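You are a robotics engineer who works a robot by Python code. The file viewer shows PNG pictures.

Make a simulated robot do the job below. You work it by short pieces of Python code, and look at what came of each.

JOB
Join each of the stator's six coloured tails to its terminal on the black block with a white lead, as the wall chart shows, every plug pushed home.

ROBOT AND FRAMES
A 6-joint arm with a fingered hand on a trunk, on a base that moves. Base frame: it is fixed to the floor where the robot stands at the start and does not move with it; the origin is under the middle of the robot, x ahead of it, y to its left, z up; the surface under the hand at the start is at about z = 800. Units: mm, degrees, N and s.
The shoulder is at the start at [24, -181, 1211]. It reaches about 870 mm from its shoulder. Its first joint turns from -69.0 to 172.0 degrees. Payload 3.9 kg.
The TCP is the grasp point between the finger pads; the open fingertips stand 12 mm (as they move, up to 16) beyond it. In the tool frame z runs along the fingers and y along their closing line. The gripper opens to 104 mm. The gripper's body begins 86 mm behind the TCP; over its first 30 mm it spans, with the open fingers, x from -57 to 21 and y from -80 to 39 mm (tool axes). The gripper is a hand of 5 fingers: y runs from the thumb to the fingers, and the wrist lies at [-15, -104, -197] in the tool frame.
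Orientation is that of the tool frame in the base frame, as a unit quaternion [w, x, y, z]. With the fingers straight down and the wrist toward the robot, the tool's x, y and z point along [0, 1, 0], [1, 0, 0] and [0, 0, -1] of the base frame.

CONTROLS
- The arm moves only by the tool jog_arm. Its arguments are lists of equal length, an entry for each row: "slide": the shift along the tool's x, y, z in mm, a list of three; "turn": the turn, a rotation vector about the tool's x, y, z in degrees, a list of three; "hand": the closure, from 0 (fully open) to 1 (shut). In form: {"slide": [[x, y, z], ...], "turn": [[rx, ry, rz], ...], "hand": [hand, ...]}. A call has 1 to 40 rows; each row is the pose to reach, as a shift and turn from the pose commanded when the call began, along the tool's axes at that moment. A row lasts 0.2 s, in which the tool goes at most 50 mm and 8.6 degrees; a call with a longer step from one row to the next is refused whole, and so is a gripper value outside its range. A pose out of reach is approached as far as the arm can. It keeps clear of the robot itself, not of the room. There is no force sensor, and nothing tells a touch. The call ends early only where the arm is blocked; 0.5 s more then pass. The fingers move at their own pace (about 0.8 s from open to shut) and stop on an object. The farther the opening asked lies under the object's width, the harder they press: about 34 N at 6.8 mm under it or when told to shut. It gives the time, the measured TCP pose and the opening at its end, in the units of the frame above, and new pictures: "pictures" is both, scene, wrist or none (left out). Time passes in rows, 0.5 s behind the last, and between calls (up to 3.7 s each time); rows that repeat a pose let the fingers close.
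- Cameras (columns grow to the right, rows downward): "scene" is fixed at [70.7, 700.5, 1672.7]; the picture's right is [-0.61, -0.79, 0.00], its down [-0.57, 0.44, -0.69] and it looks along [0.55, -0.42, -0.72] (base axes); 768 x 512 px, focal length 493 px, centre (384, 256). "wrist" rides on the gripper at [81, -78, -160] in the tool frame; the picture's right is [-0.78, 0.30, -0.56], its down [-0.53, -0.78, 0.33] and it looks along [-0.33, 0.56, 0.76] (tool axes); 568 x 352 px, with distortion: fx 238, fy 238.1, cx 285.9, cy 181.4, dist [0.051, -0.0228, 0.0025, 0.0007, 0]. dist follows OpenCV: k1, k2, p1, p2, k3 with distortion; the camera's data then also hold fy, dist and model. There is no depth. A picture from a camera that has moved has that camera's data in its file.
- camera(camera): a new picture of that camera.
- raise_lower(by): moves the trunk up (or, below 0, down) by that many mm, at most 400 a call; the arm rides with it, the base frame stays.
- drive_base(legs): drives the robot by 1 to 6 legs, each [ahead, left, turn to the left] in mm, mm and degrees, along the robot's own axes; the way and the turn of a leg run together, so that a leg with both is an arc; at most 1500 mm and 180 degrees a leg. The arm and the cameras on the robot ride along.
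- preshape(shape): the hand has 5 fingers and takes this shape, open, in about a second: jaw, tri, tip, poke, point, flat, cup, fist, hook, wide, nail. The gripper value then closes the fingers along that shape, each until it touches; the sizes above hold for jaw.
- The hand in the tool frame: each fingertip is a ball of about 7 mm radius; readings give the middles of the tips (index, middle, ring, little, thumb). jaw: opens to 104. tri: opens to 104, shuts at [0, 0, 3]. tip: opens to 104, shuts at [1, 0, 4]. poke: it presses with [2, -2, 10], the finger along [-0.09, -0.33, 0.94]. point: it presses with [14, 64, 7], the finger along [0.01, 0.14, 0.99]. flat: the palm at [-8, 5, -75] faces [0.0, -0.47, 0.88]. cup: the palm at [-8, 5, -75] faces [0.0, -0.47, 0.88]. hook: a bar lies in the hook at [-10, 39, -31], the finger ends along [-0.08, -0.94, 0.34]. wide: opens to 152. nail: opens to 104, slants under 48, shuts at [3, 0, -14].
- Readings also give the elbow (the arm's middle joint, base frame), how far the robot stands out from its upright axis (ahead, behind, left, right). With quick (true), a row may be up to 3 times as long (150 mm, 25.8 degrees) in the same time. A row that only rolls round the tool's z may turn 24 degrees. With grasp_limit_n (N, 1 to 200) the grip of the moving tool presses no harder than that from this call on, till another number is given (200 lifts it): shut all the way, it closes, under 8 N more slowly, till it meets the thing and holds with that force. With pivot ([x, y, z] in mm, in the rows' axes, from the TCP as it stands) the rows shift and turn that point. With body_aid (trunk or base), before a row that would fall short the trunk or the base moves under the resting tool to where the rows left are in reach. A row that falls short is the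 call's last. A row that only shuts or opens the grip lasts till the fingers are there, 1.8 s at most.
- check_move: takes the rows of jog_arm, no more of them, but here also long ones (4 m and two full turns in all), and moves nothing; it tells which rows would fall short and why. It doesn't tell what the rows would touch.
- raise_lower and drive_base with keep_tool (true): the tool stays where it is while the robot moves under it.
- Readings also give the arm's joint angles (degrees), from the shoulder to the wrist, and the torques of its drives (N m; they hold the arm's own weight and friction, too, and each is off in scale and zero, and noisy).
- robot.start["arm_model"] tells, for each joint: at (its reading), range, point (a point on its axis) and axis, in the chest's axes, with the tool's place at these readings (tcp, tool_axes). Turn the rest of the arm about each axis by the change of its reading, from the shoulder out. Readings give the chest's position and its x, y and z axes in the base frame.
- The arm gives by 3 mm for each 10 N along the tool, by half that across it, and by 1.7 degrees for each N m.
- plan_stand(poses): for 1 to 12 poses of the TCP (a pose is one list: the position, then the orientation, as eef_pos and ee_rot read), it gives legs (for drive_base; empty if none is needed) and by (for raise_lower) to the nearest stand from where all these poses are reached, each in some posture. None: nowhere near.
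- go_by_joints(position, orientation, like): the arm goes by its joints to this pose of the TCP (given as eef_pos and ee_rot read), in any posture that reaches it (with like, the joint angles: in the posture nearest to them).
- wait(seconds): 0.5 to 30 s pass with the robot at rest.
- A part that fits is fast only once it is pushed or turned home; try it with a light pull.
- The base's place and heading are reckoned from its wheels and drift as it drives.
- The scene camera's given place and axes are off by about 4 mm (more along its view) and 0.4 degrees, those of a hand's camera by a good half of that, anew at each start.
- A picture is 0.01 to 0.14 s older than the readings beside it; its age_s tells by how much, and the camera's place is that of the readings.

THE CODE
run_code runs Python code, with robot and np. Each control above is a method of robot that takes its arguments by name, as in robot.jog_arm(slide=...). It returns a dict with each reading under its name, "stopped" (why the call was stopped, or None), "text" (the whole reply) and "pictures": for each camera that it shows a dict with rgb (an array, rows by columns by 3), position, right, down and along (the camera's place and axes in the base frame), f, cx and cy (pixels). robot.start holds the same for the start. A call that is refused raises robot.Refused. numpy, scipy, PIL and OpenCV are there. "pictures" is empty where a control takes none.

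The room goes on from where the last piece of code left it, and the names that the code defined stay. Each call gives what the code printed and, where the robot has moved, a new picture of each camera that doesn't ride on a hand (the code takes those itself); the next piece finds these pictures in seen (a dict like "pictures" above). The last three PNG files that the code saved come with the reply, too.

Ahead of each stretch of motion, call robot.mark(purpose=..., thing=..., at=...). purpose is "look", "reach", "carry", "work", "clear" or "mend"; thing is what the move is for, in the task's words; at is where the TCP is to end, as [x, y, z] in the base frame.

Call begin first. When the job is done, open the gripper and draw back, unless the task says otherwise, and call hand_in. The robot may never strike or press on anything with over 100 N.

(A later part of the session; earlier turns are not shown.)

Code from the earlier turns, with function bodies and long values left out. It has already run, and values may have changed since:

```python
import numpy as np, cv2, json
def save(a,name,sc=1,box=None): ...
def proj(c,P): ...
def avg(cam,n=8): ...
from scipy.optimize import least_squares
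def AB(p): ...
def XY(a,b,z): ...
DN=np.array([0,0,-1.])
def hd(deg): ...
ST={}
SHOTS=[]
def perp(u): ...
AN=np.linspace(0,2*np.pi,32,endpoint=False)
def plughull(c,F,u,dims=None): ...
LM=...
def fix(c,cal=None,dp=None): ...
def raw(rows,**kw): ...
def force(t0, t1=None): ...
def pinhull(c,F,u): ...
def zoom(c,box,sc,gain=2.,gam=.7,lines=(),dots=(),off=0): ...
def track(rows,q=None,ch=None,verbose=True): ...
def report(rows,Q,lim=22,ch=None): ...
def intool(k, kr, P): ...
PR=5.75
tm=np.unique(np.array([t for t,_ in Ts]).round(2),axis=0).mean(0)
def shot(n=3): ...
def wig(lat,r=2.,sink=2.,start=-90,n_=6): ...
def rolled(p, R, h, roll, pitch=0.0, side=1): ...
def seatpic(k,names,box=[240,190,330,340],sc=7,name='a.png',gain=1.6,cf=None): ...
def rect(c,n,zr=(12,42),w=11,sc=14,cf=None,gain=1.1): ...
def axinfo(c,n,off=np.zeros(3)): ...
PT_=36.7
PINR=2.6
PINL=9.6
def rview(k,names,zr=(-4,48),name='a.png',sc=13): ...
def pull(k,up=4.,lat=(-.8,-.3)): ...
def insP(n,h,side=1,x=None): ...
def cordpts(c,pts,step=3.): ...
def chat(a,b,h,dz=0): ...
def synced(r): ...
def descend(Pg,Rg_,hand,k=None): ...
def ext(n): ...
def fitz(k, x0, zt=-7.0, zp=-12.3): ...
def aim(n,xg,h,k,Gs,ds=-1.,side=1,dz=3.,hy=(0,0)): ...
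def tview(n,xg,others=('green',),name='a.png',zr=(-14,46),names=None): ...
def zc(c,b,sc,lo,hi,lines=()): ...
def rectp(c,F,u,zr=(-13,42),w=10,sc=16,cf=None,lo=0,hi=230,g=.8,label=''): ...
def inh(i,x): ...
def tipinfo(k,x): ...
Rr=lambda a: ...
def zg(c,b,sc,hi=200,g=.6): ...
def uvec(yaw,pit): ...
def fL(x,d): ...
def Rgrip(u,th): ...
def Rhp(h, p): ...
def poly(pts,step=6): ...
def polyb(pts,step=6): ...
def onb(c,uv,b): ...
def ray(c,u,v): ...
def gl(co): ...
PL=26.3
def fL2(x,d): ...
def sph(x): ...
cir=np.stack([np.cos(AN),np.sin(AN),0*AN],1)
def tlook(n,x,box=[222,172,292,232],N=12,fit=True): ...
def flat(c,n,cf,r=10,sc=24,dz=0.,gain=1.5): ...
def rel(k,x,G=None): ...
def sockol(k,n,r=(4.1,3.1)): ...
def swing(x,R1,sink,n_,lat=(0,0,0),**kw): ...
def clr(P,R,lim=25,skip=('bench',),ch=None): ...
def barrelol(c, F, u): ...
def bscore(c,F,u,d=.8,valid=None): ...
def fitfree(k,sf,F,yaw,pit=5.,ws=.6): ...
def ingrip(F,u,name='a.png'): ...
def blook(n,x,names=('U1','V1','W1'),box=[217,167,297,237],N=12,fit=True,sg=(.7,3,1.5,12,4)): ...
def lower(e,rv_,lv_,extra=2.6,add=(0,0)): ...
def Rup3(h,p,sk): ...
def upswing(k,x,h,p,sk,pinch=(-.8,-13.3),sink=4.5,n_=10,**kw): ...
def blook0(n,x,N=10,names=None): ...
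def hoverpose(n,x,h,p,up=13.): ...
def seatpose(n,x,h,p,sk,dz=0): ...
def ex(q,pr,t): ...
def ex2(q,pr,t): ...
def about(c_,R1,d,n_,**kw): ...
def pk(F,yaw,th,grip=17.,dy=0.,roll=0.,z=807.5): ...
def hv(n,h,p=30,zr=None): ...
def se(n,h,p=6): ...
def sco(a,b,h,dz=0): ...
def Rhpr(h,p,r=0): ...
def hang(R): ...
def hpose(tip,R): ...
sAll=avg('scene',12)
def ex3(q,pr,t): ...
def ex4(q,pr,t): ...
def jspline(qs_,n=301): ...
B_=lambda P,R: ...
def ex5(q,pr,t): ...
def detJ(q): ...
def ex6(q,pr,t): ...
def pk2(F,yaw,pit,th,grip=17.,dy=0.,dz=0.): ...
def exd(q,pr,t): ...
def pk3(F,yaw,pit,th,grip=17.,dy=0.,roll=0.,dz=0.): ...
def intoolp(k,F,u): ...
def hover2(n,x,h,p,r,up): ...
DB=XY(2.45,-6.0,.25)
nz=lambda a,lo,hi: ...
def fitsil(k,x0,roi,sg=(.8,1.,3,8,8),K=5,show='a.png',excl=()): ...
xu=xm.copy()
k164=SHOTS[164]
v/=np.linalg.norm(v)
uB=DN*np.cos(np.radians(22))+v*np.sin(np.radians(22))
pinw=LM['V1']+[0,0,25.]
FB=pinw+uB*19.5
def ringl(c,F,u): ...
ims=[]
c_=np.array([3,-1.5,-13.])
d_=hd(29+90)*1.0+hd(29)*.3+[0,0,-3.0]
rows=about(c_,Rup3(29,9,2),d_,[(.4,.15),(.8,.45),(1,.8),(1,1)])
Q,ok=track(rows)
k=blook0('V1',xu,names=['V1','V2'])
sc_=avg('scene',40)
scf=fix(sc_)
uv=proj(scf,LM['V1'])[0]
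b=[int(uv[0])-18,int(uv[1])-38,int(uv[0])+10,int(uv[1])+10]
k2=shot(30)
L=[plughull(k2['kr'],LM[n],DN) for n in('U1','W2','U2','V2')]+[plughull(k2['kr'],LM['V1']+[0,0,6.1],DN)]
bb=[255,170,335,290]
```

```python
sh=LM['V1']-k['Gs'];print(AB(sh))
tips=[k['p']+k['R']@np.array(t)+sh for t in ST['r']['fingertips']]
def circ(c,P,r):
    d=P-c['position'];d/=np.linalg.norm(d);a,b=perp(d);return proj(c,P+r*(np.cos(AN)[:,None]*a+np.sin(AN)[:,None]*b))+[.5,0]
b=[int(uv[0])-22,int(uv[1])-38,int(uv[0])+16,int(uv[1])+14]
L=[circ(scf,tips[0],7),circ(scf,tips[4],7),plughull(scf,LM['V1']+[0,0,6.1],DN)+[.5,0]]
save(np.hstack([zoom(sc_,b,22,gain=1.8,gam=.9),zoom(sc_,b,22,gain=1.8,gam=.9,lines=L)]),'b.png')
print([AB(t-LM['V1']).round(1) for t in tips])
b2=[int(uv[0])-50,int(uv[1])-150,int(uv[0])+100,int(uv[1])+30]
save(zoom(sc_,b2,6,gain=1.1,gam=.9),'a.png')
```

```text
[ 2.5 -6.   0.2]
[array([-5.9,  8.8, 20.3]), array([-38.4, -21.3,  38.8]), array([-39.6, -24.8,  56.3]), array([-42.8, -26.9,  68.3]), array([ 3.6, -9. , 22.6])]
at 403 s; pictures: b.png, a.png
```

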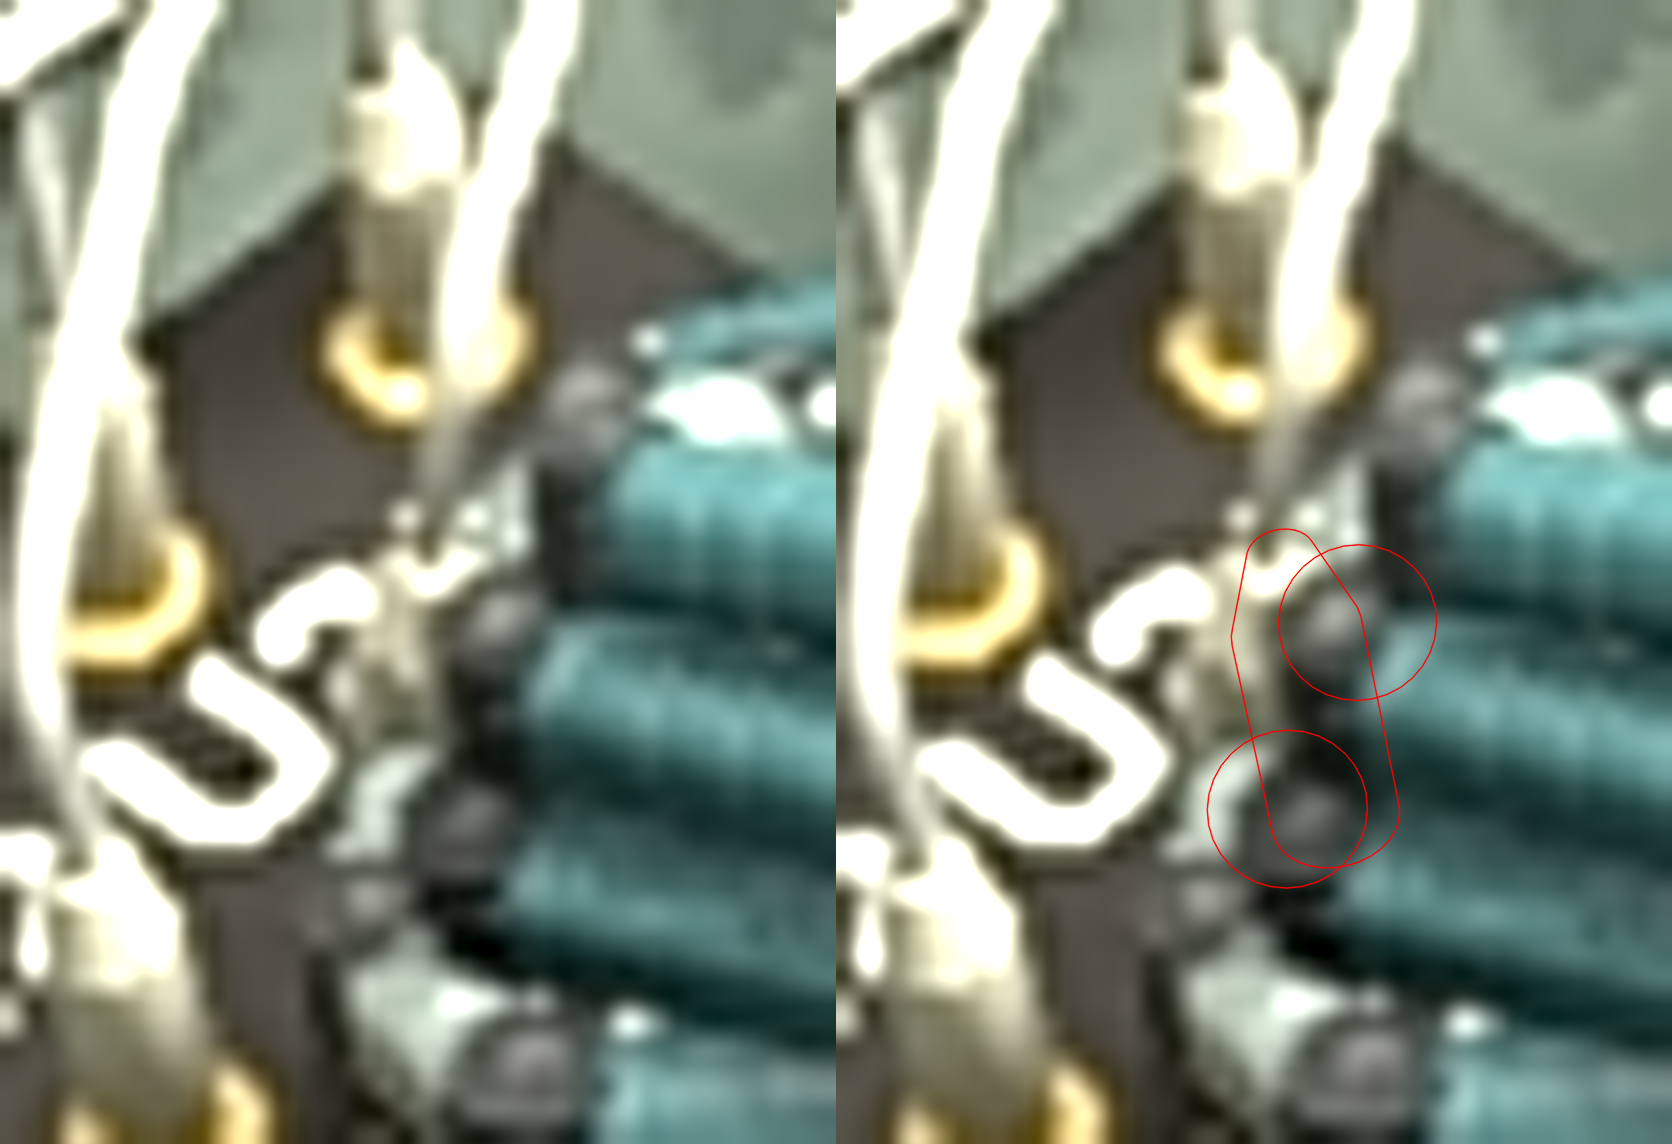

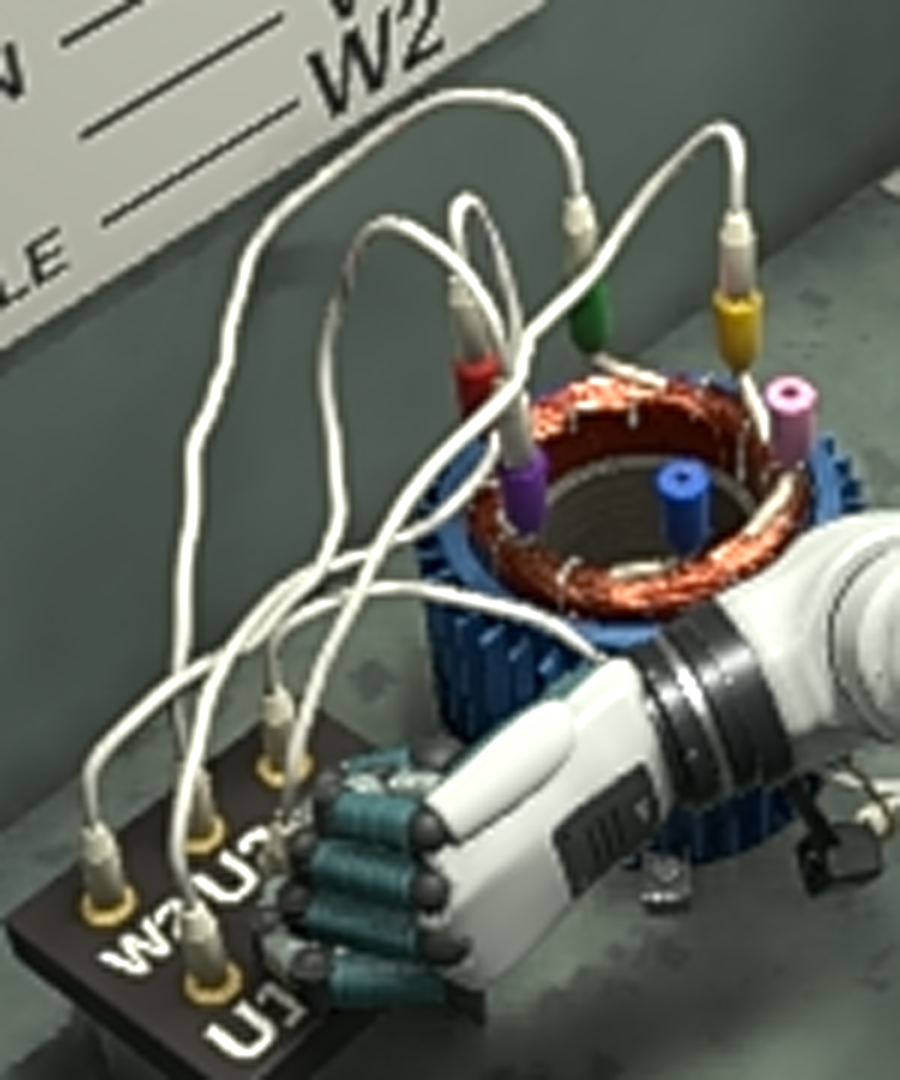

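```python
print([ (i,SHOTS[i]['tips'][0],SHOTS[i]['tips'][4]) for i in (149,150,151)])
rv_,lv_,e=rel(k,xu)
c_=np.array([3,-1.5,-13.])
d_=-2.6*rv_-1.3*lv_
rows=about(c_,Rup3(29,6.5,1),d_,[(.3,.3),(.7,.7),(1,1),(1,1)])
Q,ok=track(rows);report(rows,Q,lim=9);assert ok
raw(rows);print(force(ST['t0']))
k=blook0('V1',xu,names=['V1','V2'])
def scv(n,up=0,N=25,name='a.png',box=(-22,-38,16,14),gain=1.4):
    s_=avg('scene',N);f_=fix(s_);uv=proj(f_,LM[n])[0];b=[int(uv[0])+box[0],int(uv[1])+box[1],int(uv[0])+box[2],int(uv[1])+box[3]]
    save(np.hstack([zoom(s_,b,18,gain=gain,gam=.9),zoom(s_,b,18,gain=gain,gam=.9,lines=[plughull(f_,LM[n]+[0,0,up],DN)+[.5,0]])]),name);return s_
sc_=scv('V1',6)
```

```text
[(149, [3.9, 9.5, -14.3], [2.0, -11.0, -15.7]), (150, [3.9, 9.5, -14.3], [2.1, -11.2, -15.9]), (151, [3.9, 9.5, -14.3], [3.5, -11.3, -15.9])]
tip-lip ray,left,z [-2.  -0.4 -8.4] slope -0.19 | if on the lip: ray 52.8 left -0.5
rows 4 err 0 maxstep 4.5 margin 39.0 body 25.9 0 min|q6| 29.0 minq4 91.0 end [  14.7   21.5   91.5   69.6  -29.1 -133.3]
  near: {'block': (-2, 'tmeta', 2), 'plug U1': (4, 'iDIP', 0)}
t 403.9 stopped None pos [678.7, 481.1, 919.4] AB [770.1 314.8 919.4] gap 3.2 tips [3.6, 8.8, -13.9] [-0.2, -10.3, -15.3] 
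  q [13.4, 21.9, 0.0, 94.8, 67.2, -29.2, -129.7] tq [2.69, 8.53, 0.77, -0.93, -0.95, -0.29, 0.19] chest [72.7, 86.9, 1239.1]
  miss [-4.4 -0.9 10.5] [0.5 0.2 0.2]
[-5.1  0.7  6.5]
# 169 axis at x=3 [  3.   -1.1 -10. ] tips [3.6, 8.8, -13.9] [-0.2, -10.3, -15.3] pinch h 16.9 rigid-cmd [-5.4 -0.4  9.9]
tip-lip ray,left,z [ -4.1   0.5 -12.3] slope -0.24 | if on the lip: ray 61.1 left 0.7
at 404 s; pictures: scene, b.png, a.png
```

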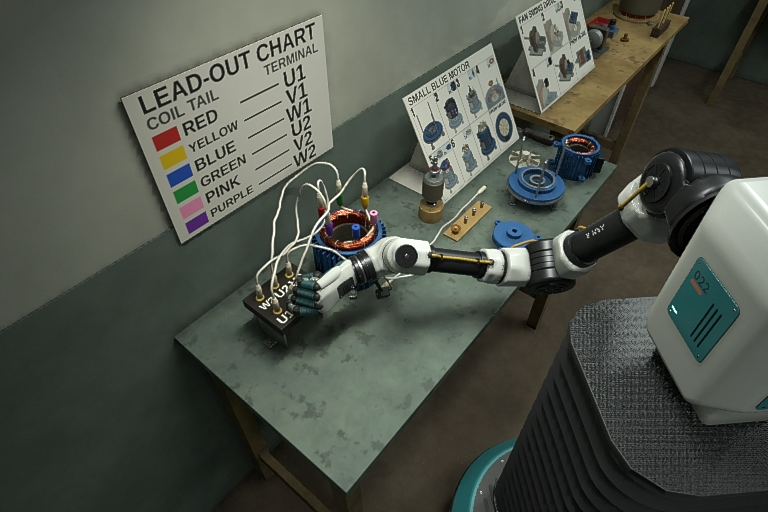

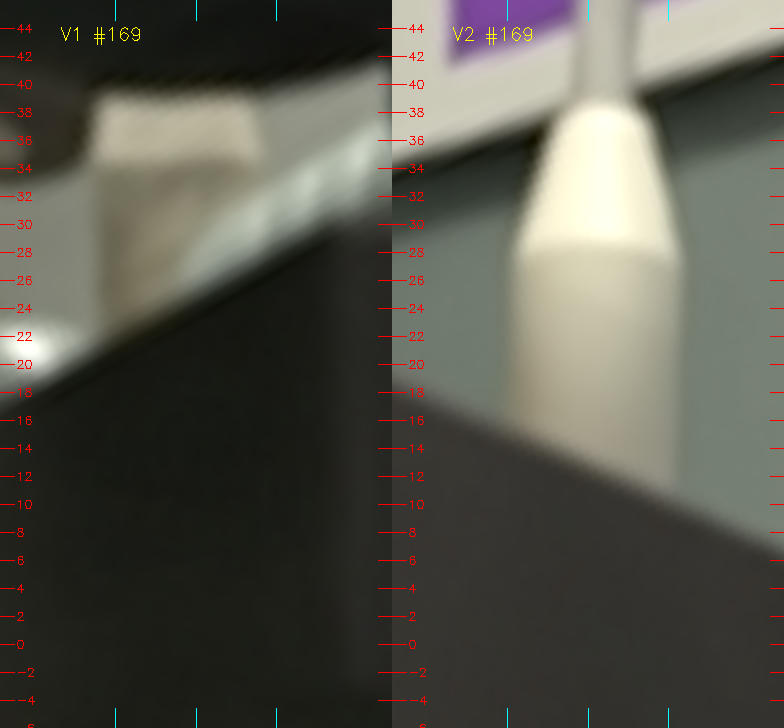

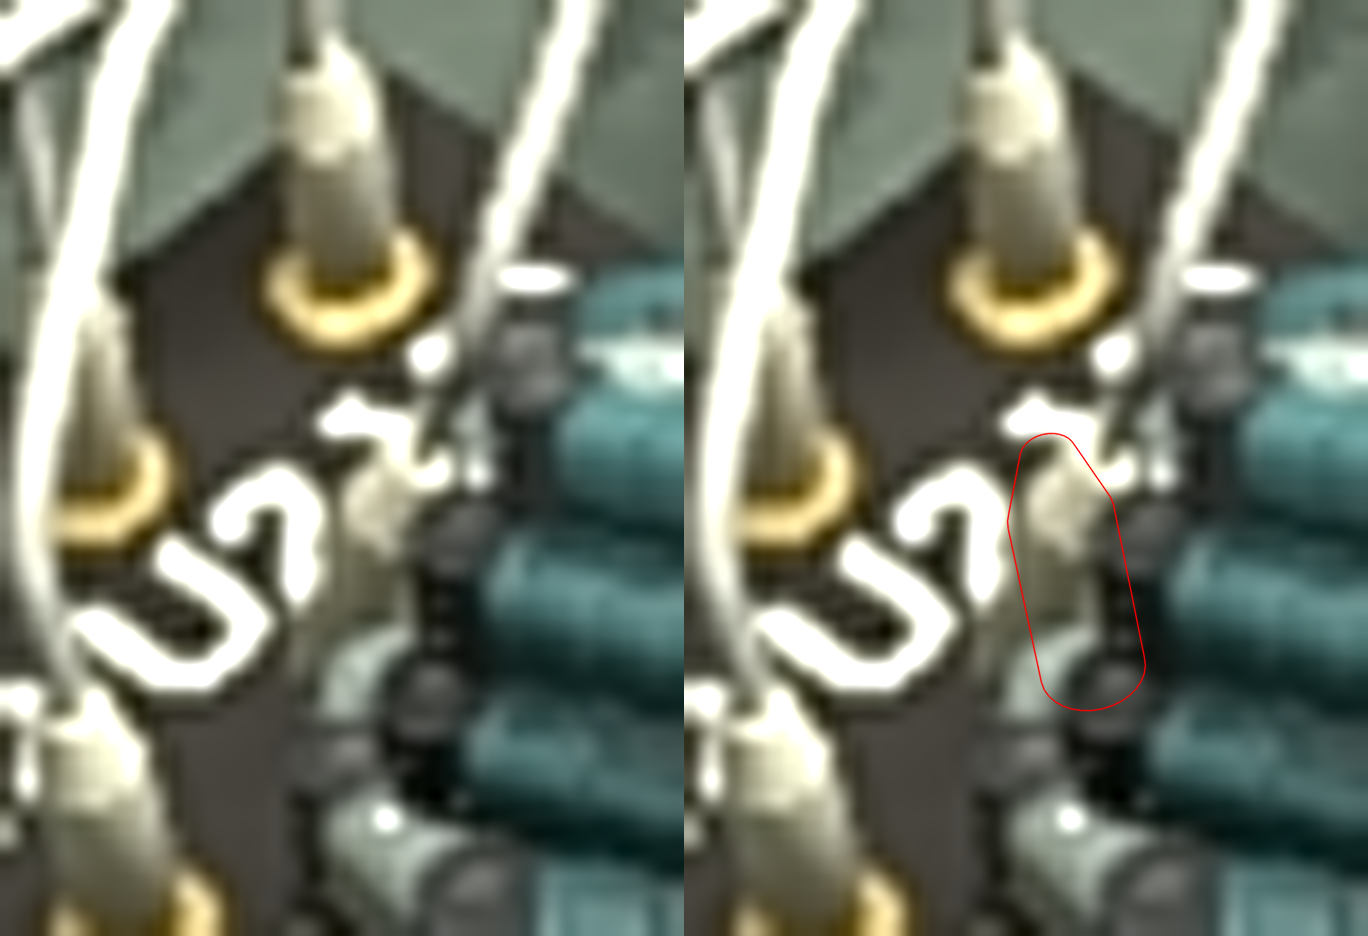

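```python
sc_=avg('scene',40);scf=fix(sc_)
k2=shot(30);k2['kr']=fix(k2,dp=np.r_[DB,0,0,0])
uv=proj(scf,LM['V1'])[0];b=[int(uv[0])-18,int(uv[1])-26,int(uv[0])+8,int(uv[1])+6]
v=LM['V1']-k2['kr']['position'];v[2]=0;v/=np.linalg.norm(v);l_=np.cross([0,0,1.],v)
def hyp(fw,tilt,left=2.):
    T=LM['V1']+v*fw+l_*left+[0,0,-2.3+PINR];u=DN*np.cos(np.radians(tilt))+v*np.sin(np.radians(tilt));return T-u*(PINL-PINR),u
ims=[zoom(sc_,b,24,gain=1.5,gam=.9)]
for fw,t in((16,26),(19,32)):
    F,u=hyp(fw,t);ims.append(zoom(sc_,b,24,gain=1.5,gam=.9,lines=[plughull(scf,F,u)+[.5,0],pinhull(scf,F,u)+[.5,0]]))
    Ft=k2['R'].T@(F-XY(2.45,-6,.25)-k2['p']);ut=k2['R'].T@u;print(Ft.round(1),ut.round(2),'at x=2',(Ft+ut*(2-Ft[0])/ut[0]).round(1),'dist',round((Ft[0]-2)/ut[0],1))
save(np.hstack(ims),'b.png')
bb=[270,190,325,260]
ims=[zoom(k2,bb,11,gain=1.5)]
for fw,t in((16,26),(19,32)):
    F,u=hyp(fw,t);ims.append(zoom(k2,bb,11,gain=1.5,lines=[plughull(k2['kr'],F,u),ringl(k2['kr'],F,u)]))
save(np.hstack(ims),'a.png')
```

```text
[11.6  7.3  1.6] [0.8 0.2 0.5] at x=2 [ 2.  5. -4.] dist 11.3
[11.7  8.4  3.7] [0.8 0.2 0.6] at x=2 [ 2.   5.4 -3.3] dist 12.3
at 404 s; pictures: b.png, a.png
```

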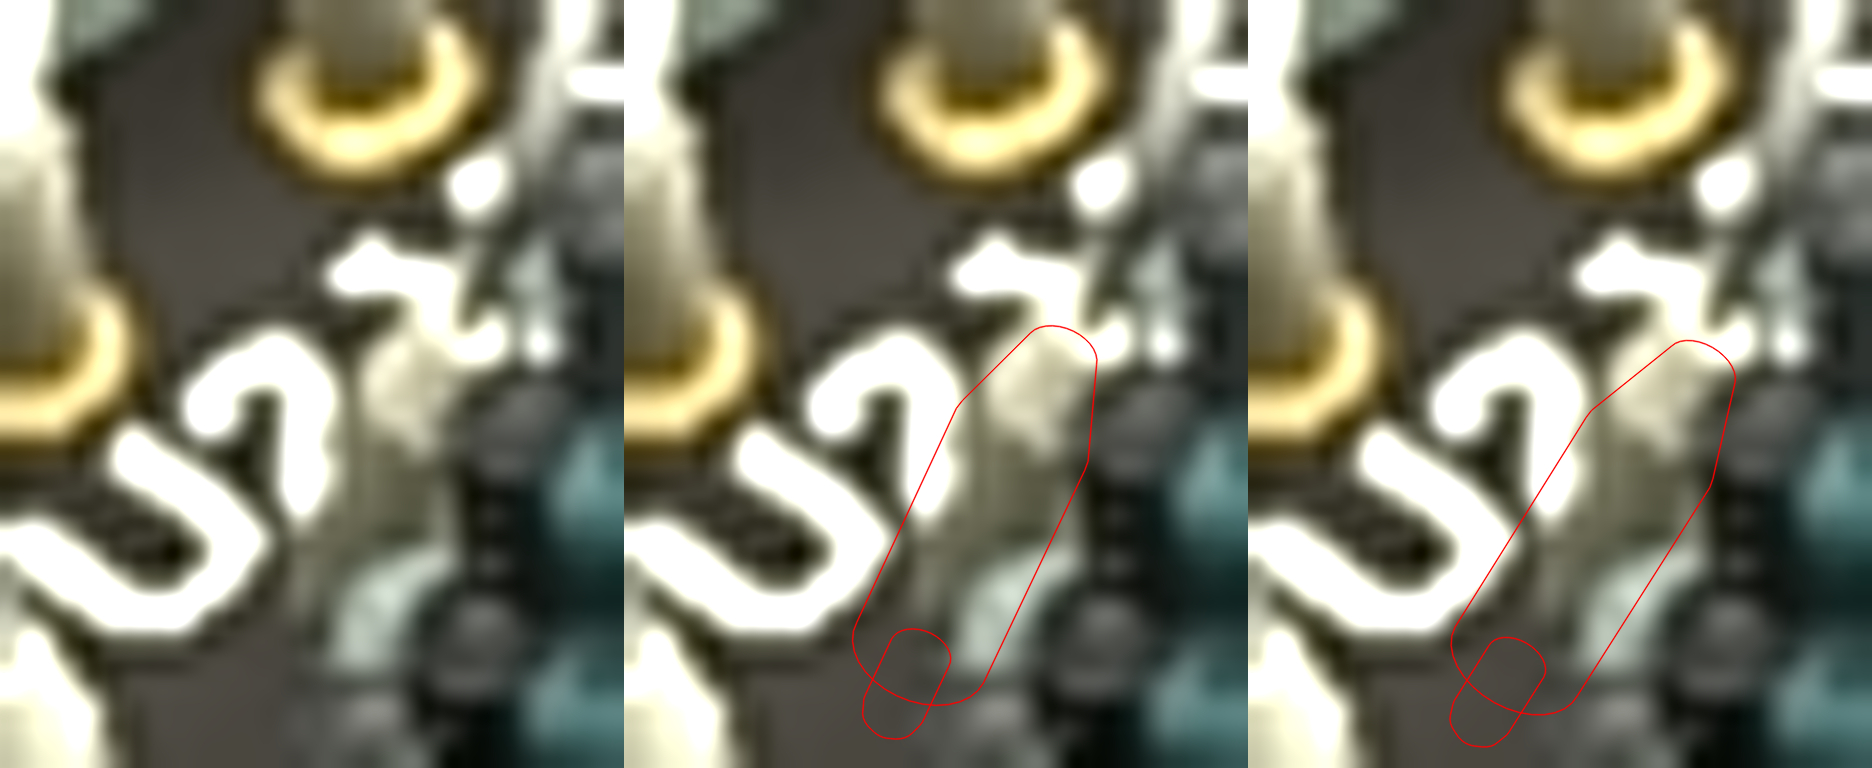

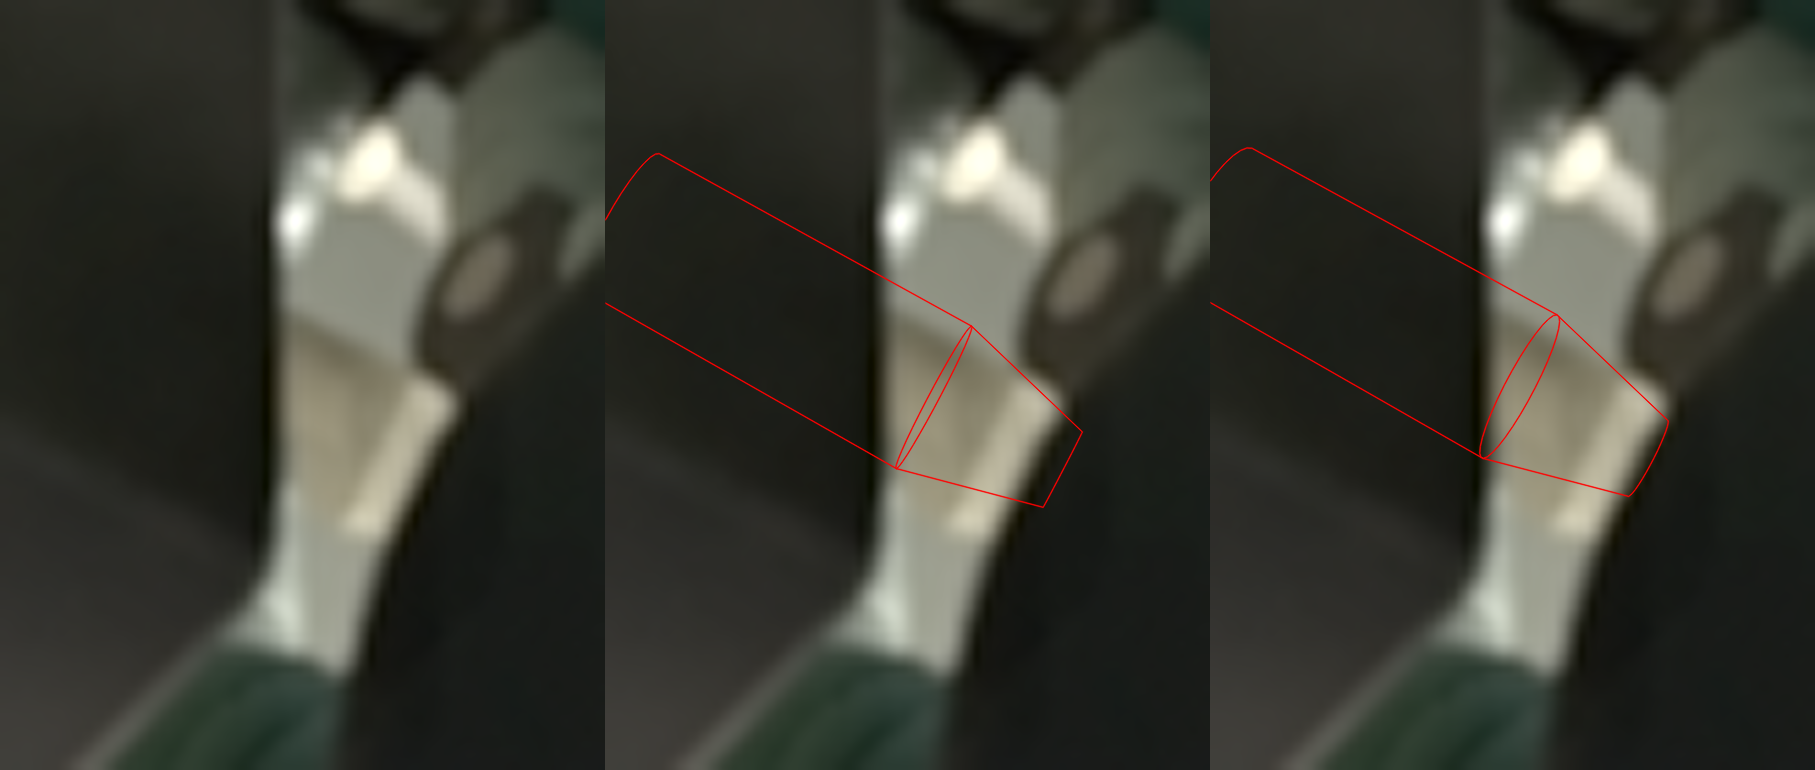

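```python
def px(p,box,sc):return np.array(box[:2])+np.array(p)/sc-.5
kr=fix(k2,dp=np.r_[DB+l_*.7,0,0,0])
def un(y):
    u=DN+v*y[3]+l_*y[4];u/=np.linalg.norm(u);return LM['V1']+v*y[0]+l_*y[1]+[0,0,y[2]],u
def edge_res(c,C,u,pt,side,off=(0,0)):
    a_,b_=proj(c,np.array([C,C+u*20]))+off;d=(b_-a_)/np.linalg.norm(b_-a_);n=np.array([-d[1],d[0]])
    r=PR*c.get('f',238)/((C-c['position'])@c['along']);return (pt-a_)@n-side*r
def res(y):
    C,u=un(y);r=[]
    r+=list((proj(kr,C)[0]-px((378,450),bb,11))/.5)
    a_,b_=proj(kr,np.array([C,C+u*20]));d=b_-a_;r.append((np.degrees(np.arctan2(-d[1],-d[0]))-26.5)/2)
    r+=list((proj(scf,C-u*(PT_-PL))[0]+[.5,0]-px((468,325),b,24))/.5)
    r.append(edge_res(scf,C,u,px((362,420),b,24),1,(.5,0))/.4);r.append(edge_res(scf,C,u,px((292,590),b,24),1,(.5,0))/.4)
    return np.array(r)
sol=least_squares(res,[0,0,33,.4,0]);C,u=un(sol.x);print(sol.x.round(2),sol.fun.round(1),'sd',np.sqrt(np.diag(np.linalg.inv(sol.jac.T@sol.jac))).round(2))
F=C+u*PL;T=F+u*(PINL-PINR);print('sphere centre ray,left,z',np.round([(T-LM['V1'])@v,(T-LM['V1'])@l_,(T-LM['V1'])[2]],1),'tilt',np.degrees(np.arccos(-u[2])))
Ft=k2['R'].T@(F-DB-l_*.7-k2['p']);ut=k2['R'].T@u;print(Ft.round(1),ut.round(2),'at x=2',(Ft+ut*(2-Ft[0])/ut[0]).round(1),'dist',round((Ft[0]-2)/ut[0],1))
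save(np.hstack([zoom(sc_,b,24,gain=1.5,gam=.9,lines=[plughull(scf,F,u)+[.5,0],pinhull(scf,F,u)+[.5,0],ringl(scf,F,u)+[.5,0],proj(scf,LM['V1']+8.2*cir)+[.5,0]])[:768],zoom(k2,bb,11,gain=1.5,lines=[plughull(kr,F,u),ringl(kr,F,u)])[:768]]),'a.png')
```

```text
[-2.9  1.2 33.5  0.4 -0.1] [-0.1 -0.4 -0.3  0.4 -0.9 -0.4  0.2] sd [0.6 0.4 0.4 0.  0. ]
sphere centre ray,left,z [ 8.8 -0.8  2.4] tilt 20.883260144526393
[ 9.8  1.7 -3.2] [0.9 0.1 0.4] at x=2 [ 2.   0.7 -7.1] dist 8.8
at 404 s; pictures: a.png
```

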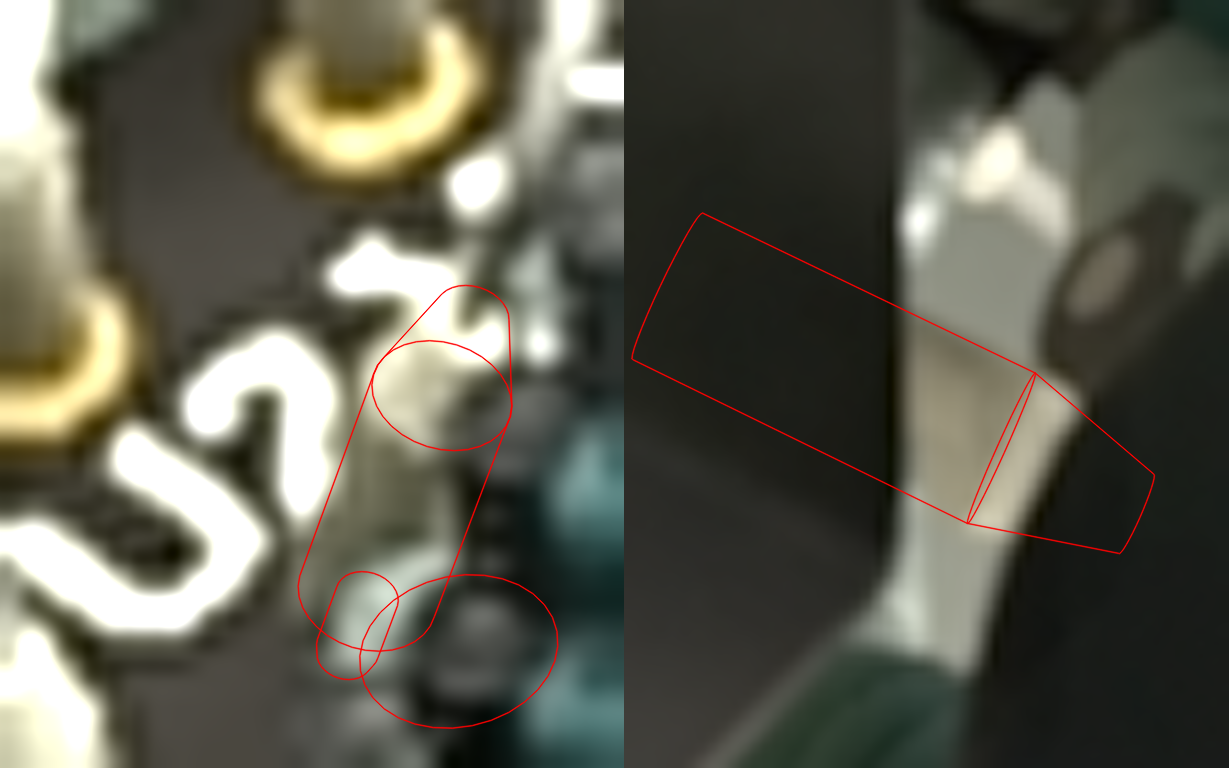

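```python
robot.mark(purpose='mend',thing='white lead plug beside terminal V1',at=(ST['cp']+[0,0,18]).tolist())
p0=ST['cp'].copy();d_=XY(-2.5,-.5,0)
raw([(p0+d_*s+[0,0,z],None,1.) for s,z in((.3,4),(.7,9),(1,14),(1,17),(1,18))],grasp_limit_n=15)
sc_=avg('scene',40);scf=fix(sc_);k2=shot(30);k2['kr']=fix(k2,dp=np.r_[DB,0,0,0]);k=k2
b=[int(uv[0])-18,int(uv[1])-28,int(uv[0])+8,int(uv[1])+6];bb=[250,185,325,260]
save(zoom(sc_,b,24,gain=1.5,gam=.9),'b.png');save(zoom(k2,bb,11,gain=1.5),'a.png')
```

```text
t 405.8 stopped None pos [679.5, 478.7, 927.5] AB [770.3 312.2 927.5] gap 2.8 tips [3.6, 6.7, -15.1] [2.0, -12.1, -14.8] 
  q [13.0, 22.1, 0.0, 97.1, 63.7, -30.0, -125.8] tq [9.78, 7.14, 0.55, 6.81, -0.11, 1.02, 0.02] chest [75.9, 88.9, 1239.4]
  miss [-1.3 -2.2  0.6] [0.2 0.1 0.2]
at 406 s; pictures: scene, b.png, a.png
```

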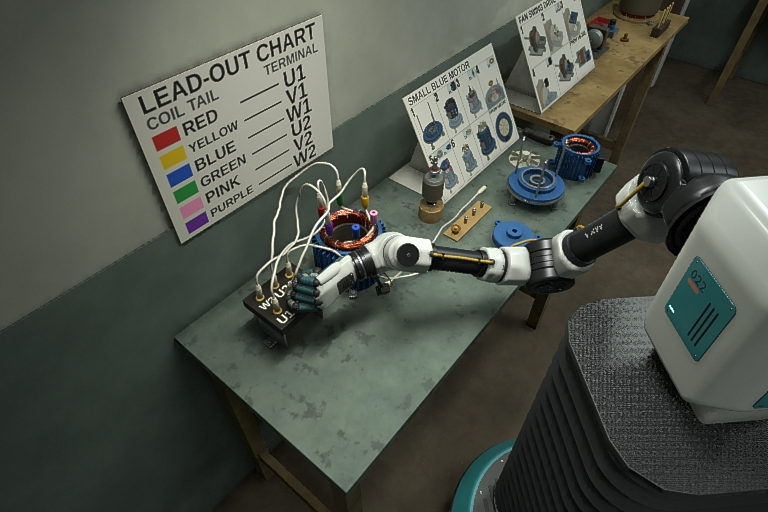

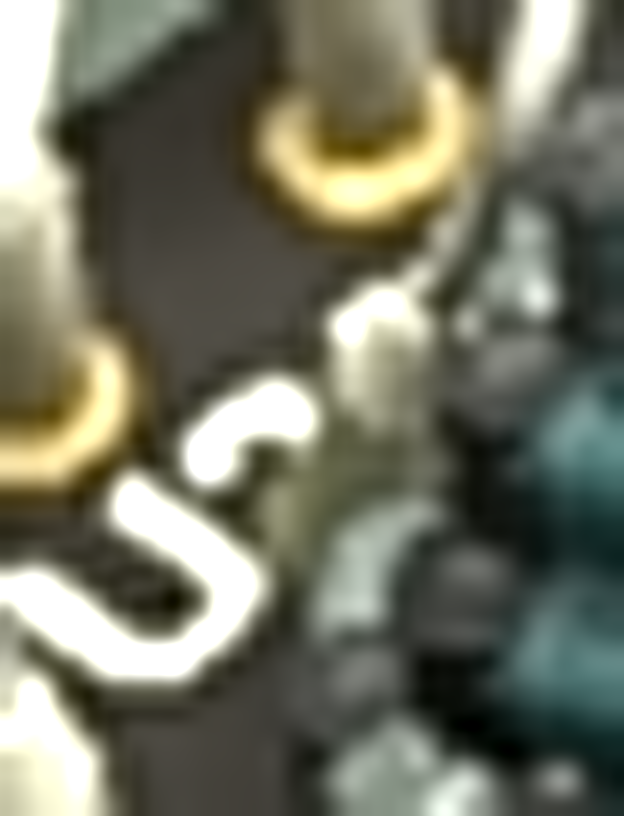

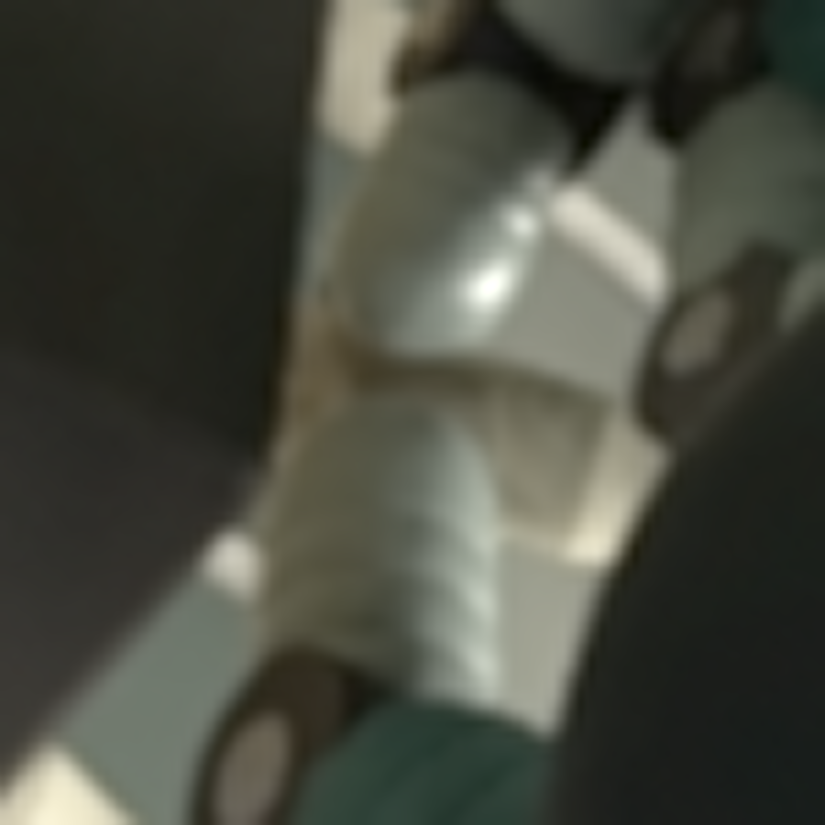

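```python
k2['Gs']=intool(k2,k2['kr'],LM['V1'])
save(np.hstack([rect(k2,m,zr=(-6,56),w=16,sc=12,cf=k2['kr'],gain=1.4) for m in('V1','V2','U2')]),'c.png')
kr=fix(k2,dp=np.r_[DB+l_*.7,0,0,0])
def res(y):
    C,u=un(y);r=[]
    r+=list((proj(kr,C)[0]-px((590,477),bb,11))/.5)
    a_,b_=proj(kr,np.array([C,C+u*20]));d=b_-a_;r.append((np.degrees(np.arctan2(-d[1],-d[0]))-14)/2)
    r+=list((proj(scf,C-u*(PT_-PL))[0]+[.5,0]-px((402,305),b,24))/.8)
    r.append(edge_res(scf,C,u,px((328,370),b,24),1,(.5,0))/.6);r.append(edge_res(scf,C,u,px((258,525),b,24),1,(.5,0))/.4)
    return np.array(r)
sol=least_squares(res,[0,0,33,.4,0]);C,u=un(sol.x);print(sol.x.round(2),sol.fun.round(1),'sd',np.sqrt(np.diag(np.linalg.inv(sol.jac.T@sol.jac))).round(2))
F=C+u*PL;T=F+u*(PINL-PINR);print('sphere centre ray,left,z',np.round([(T-LM['V1'])@v,(T-LM['V1'])@l_,(T-LM['V1'])[2]],1),'tilt',np.degrees(np.arccos(-u[2])))
Ft=k2['R'].T@(F-DB-l_*.7-k2['p']);ut=k2['R'].T@u;print(Ft.round(1),ut.round(2),'at x=3',(Ft+ut*(3-Ft[0])/ut[0]).round(1),'dist',round((Ft[0]-3)/ut[0],1))
save(np.hstack([zoom(sc_,b,24,gain=1.5,gam=.9,lines=[plughull(scf,F,u)+[.5,0],pinhull(scf,F,u)+[.5,0],ringl(scf,F,u)+[.5,0],proj(scf,LM['V1']+8.2*cir)+[.5,0]])[:816],zoom(k2,bb,11,gain=1.5,lines=[plughull(kr,F,u),ringl(kr,F,u)])[:816]]),'a.png')
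b3=[int(uv[0])-30,int(uv[1])-60,int(uv[0])+30,int(uv[1])+15];save(np.hstack([zoom(sc_,b3,12,gain=1.2,gam=.9),zoom(sAll,b3,12,gain=1.2,gam=.9)]),'b.png')
```

```text
[-0.1  1.6 43.6  0.3 -0.3] [ 0.   0.   0.   0.6  0.4 -0.7  0.2] sd [0.8 0.4 0.5 0.  0. ]
sphere centre ray,left,z [ 8.6 -7.2 12.6] tilt 21.653247909210894
[ 9.1 -1.2 -0.2] [ 0.9 -0.1  0.5] at x=3 [ 3.  -0.5 -3.3] dist 6.9
at 406 s; pictures: c.png, a.png, b.png
```

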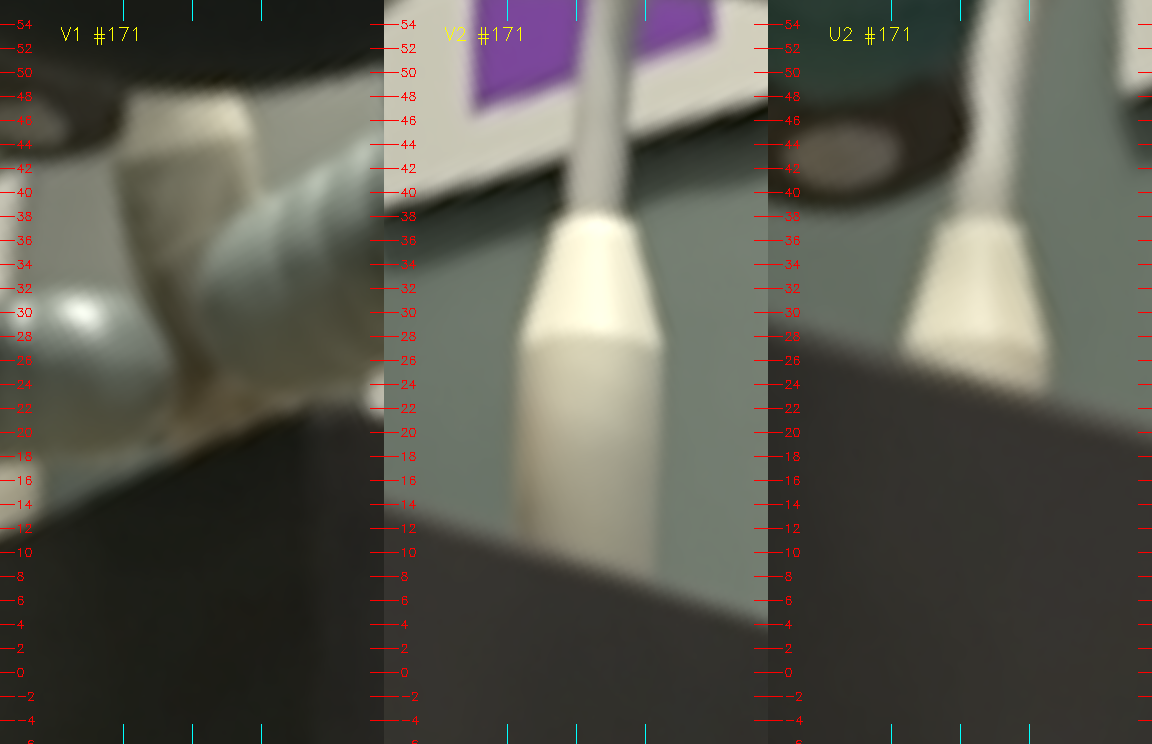

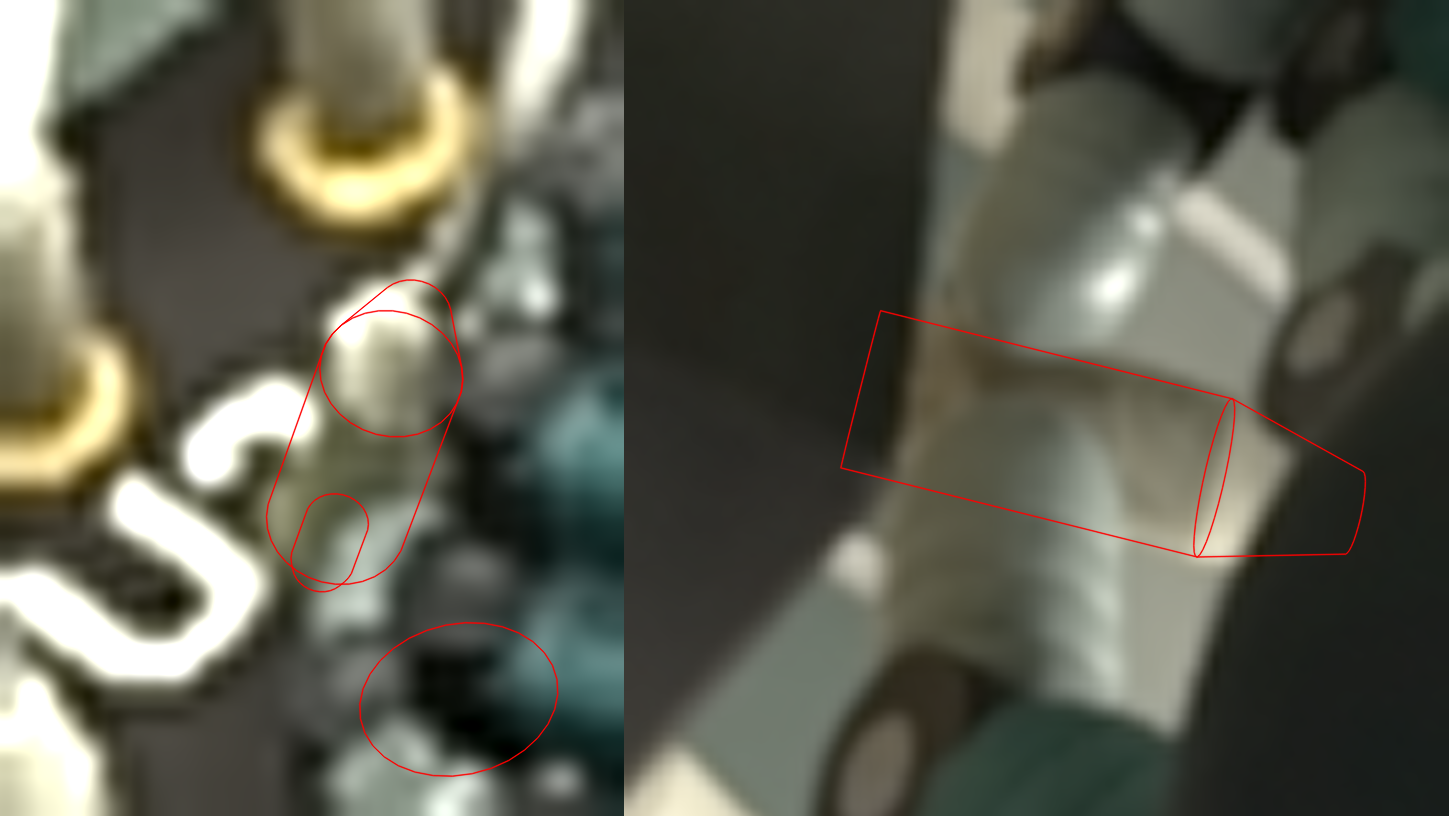

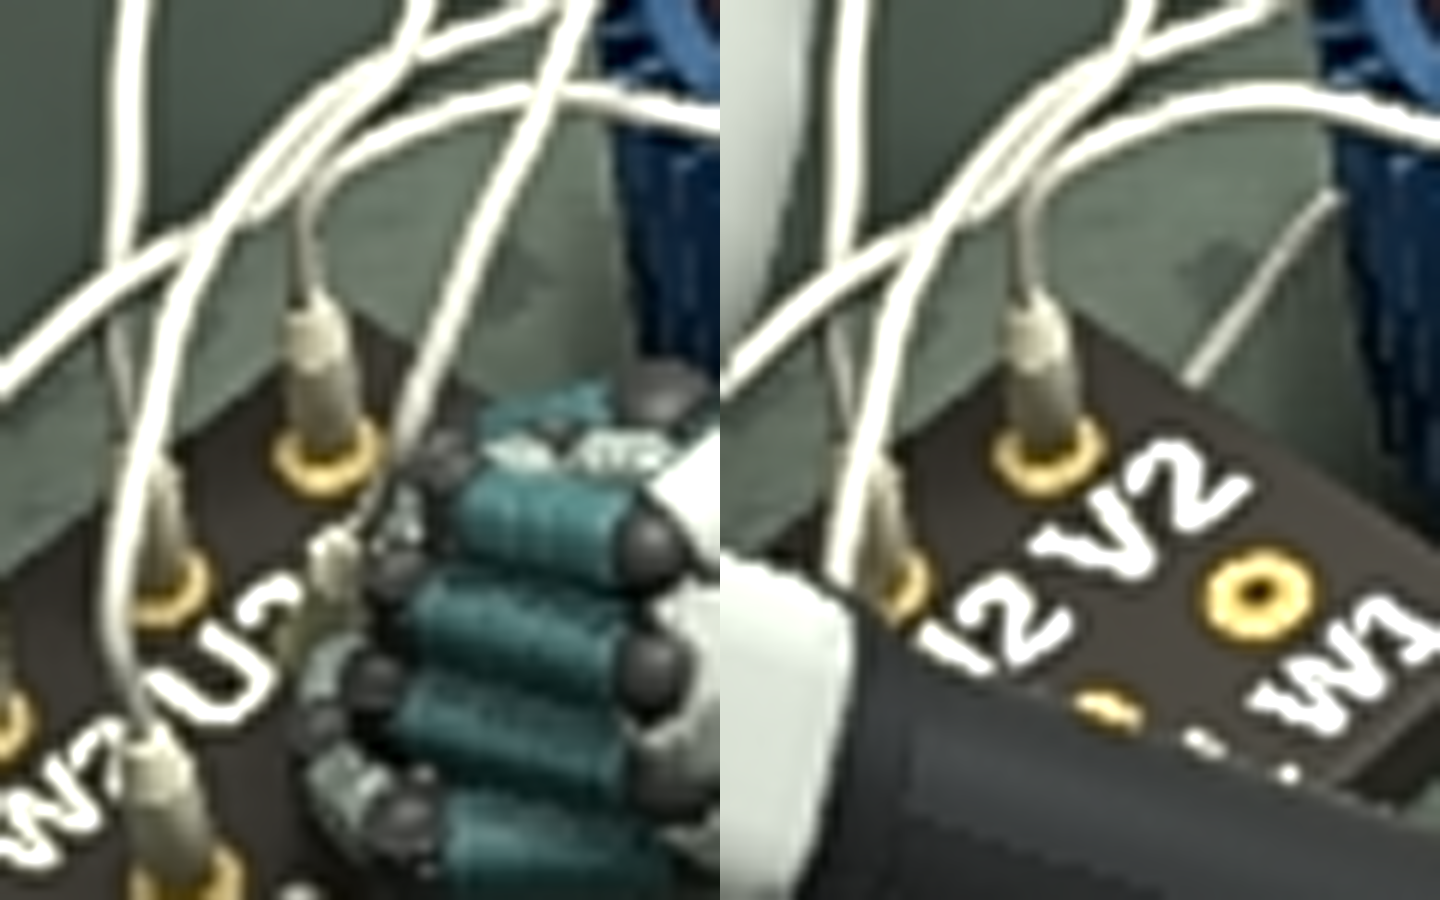

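```python
for i in(153,154,155,156):
    R=SHOTS[i]['R'];print(i,[AB(R[:,j]*100).round(0) for j in range(3)])
```

```text
153 [array([-27.,  93., -26.]), array([96., 28.,  2.]), array([  9., -24., -97.])]
154 [array([-27.,  92., -30.]), array([96., 28.,  1.]), array([ 10., -28., -95.])]
155 [array([-32.,  94., -13.]), array([95., 32.,  2.]), array([  6., -12., -99.])]
156 [array([-66., -12., -74.]), array([-28.,  95.,  10.]), array([ 69.,  28., -67.])]
at 406 s; pictures: none, as the robot has not moved
```

```python
for th in(10,20,28):
  x_=np.array([-.8,-13.6,19,th,-1.])
  for h in(28,32,36):
    s_=[]
    for p in(th+8,th+16):
        R=Rhpr(h,p,-4);P=LM['V1']+[0,0,PINR]-R@sph(x_);cam=P+R@tm;v_=LM['V1']-cam
        s_.append((p,round(-v_[2]/np.hypot(*v_[:2]),2),clr(P,R,lim=7)))
    P,R=seatpose('V1',x_,h,th,-1);print(th,h,s_,'| seat',clr(P,R,lim=9))
```

```text
10 28 [(18, np.float64(0.03), (35, {'plug U1': (4, 'iDIP')})), (26, np.float64(0.15), (42, {'plug U1': (0, 'iDIP'), 'cord L1': (6, 'cDIP')}))] | seat (22, {'plug U1': (7, 'iDIP')})
10 32 [(18, np.float64(0.03), (36, {'plug U1': (6, 'iDIP')})), (26, np.float64(0.15), (45, {'plug U1': (3, 'iDIP')}))] | seat (24, {'stator': (7, 'wrist'), 'plug U1': (9, 'iDIP')})
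10 36 [(18, np.float64(0.03), (38, {'blue': (1, 'wrist')})), (26, np.float64(0.15), (47, {'blue': (6, 'wrist'), 'plug U1': (5, 'iDIP')}))] | seat (28, {'stator': (-3, 'wrist'), 'blue': (7, 'wrist')})
20 28 [(28, np.float64(0.19), (43, {'plug U1': (4, 'iDIP')})), (36, np.float64(0.32), (43, {'plug U1': (1, 'iDIP'), 'cord L1': (-2, 'cDIP')}))] | seat (32, {'plug U1': (7, 'iDIP')})
20 32 [(28, np.float64(0.19), (46, {'plug U1': (6, 'iDIP')})), (36, np.float64(0.32), (45, {'plug U1': (3, 'iDIP'), 'cord L1': (-2, 'cDIP')}))] | seat (34, {'plug U1': (9, 'iDIP')})
20 36 [(28, np.float64(0.19), (47, {})), (36, np.float64(0.32), (46, {'plug U1': (5, 'iDIP'), 'cord L1': (-1, 'cDIP')}))] | seat (36, {'blue': (-2, 'wrist')})
28 28 [(36, np.float64(0.32), (44, {'plug U1': (4, 'iDIP'), 'cord L1': (0, 'cDIP')})), (44, np.float64(0.46), (43, {'plug U1': (1, 'iDIP'), 'cord L1': (-7, 'cmid')}))] | seat (40, {'plug U1': (6, 'iDIP')})
28 32 [(36, np.float64(0.32), (45, {'plug U1': (6, 'iDIP'), 'cord L1': (1, 'cDIP')})), (44, np.float64(0.46), (43, {'plug U1': (3, 'iDIP'), 'cord L1': (-6, 'cDIP')}))] | seat (42, {'blue': (9, 'wrist'), 'plug U1': (9, 'iDIP')})
28 36 [(36, np.float64(0.32), (47, {'cord L1': (2, 'cDIP')})), (44, np.float64(0.46), (41, {'plug U1': (5, 'iDIP'), 'cord L1': (-6, 'cDIP')}))] | seat (44, {'blue': (-1, 'wrist')})
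at 406 s; pictures: none, as the robot has not moved
```

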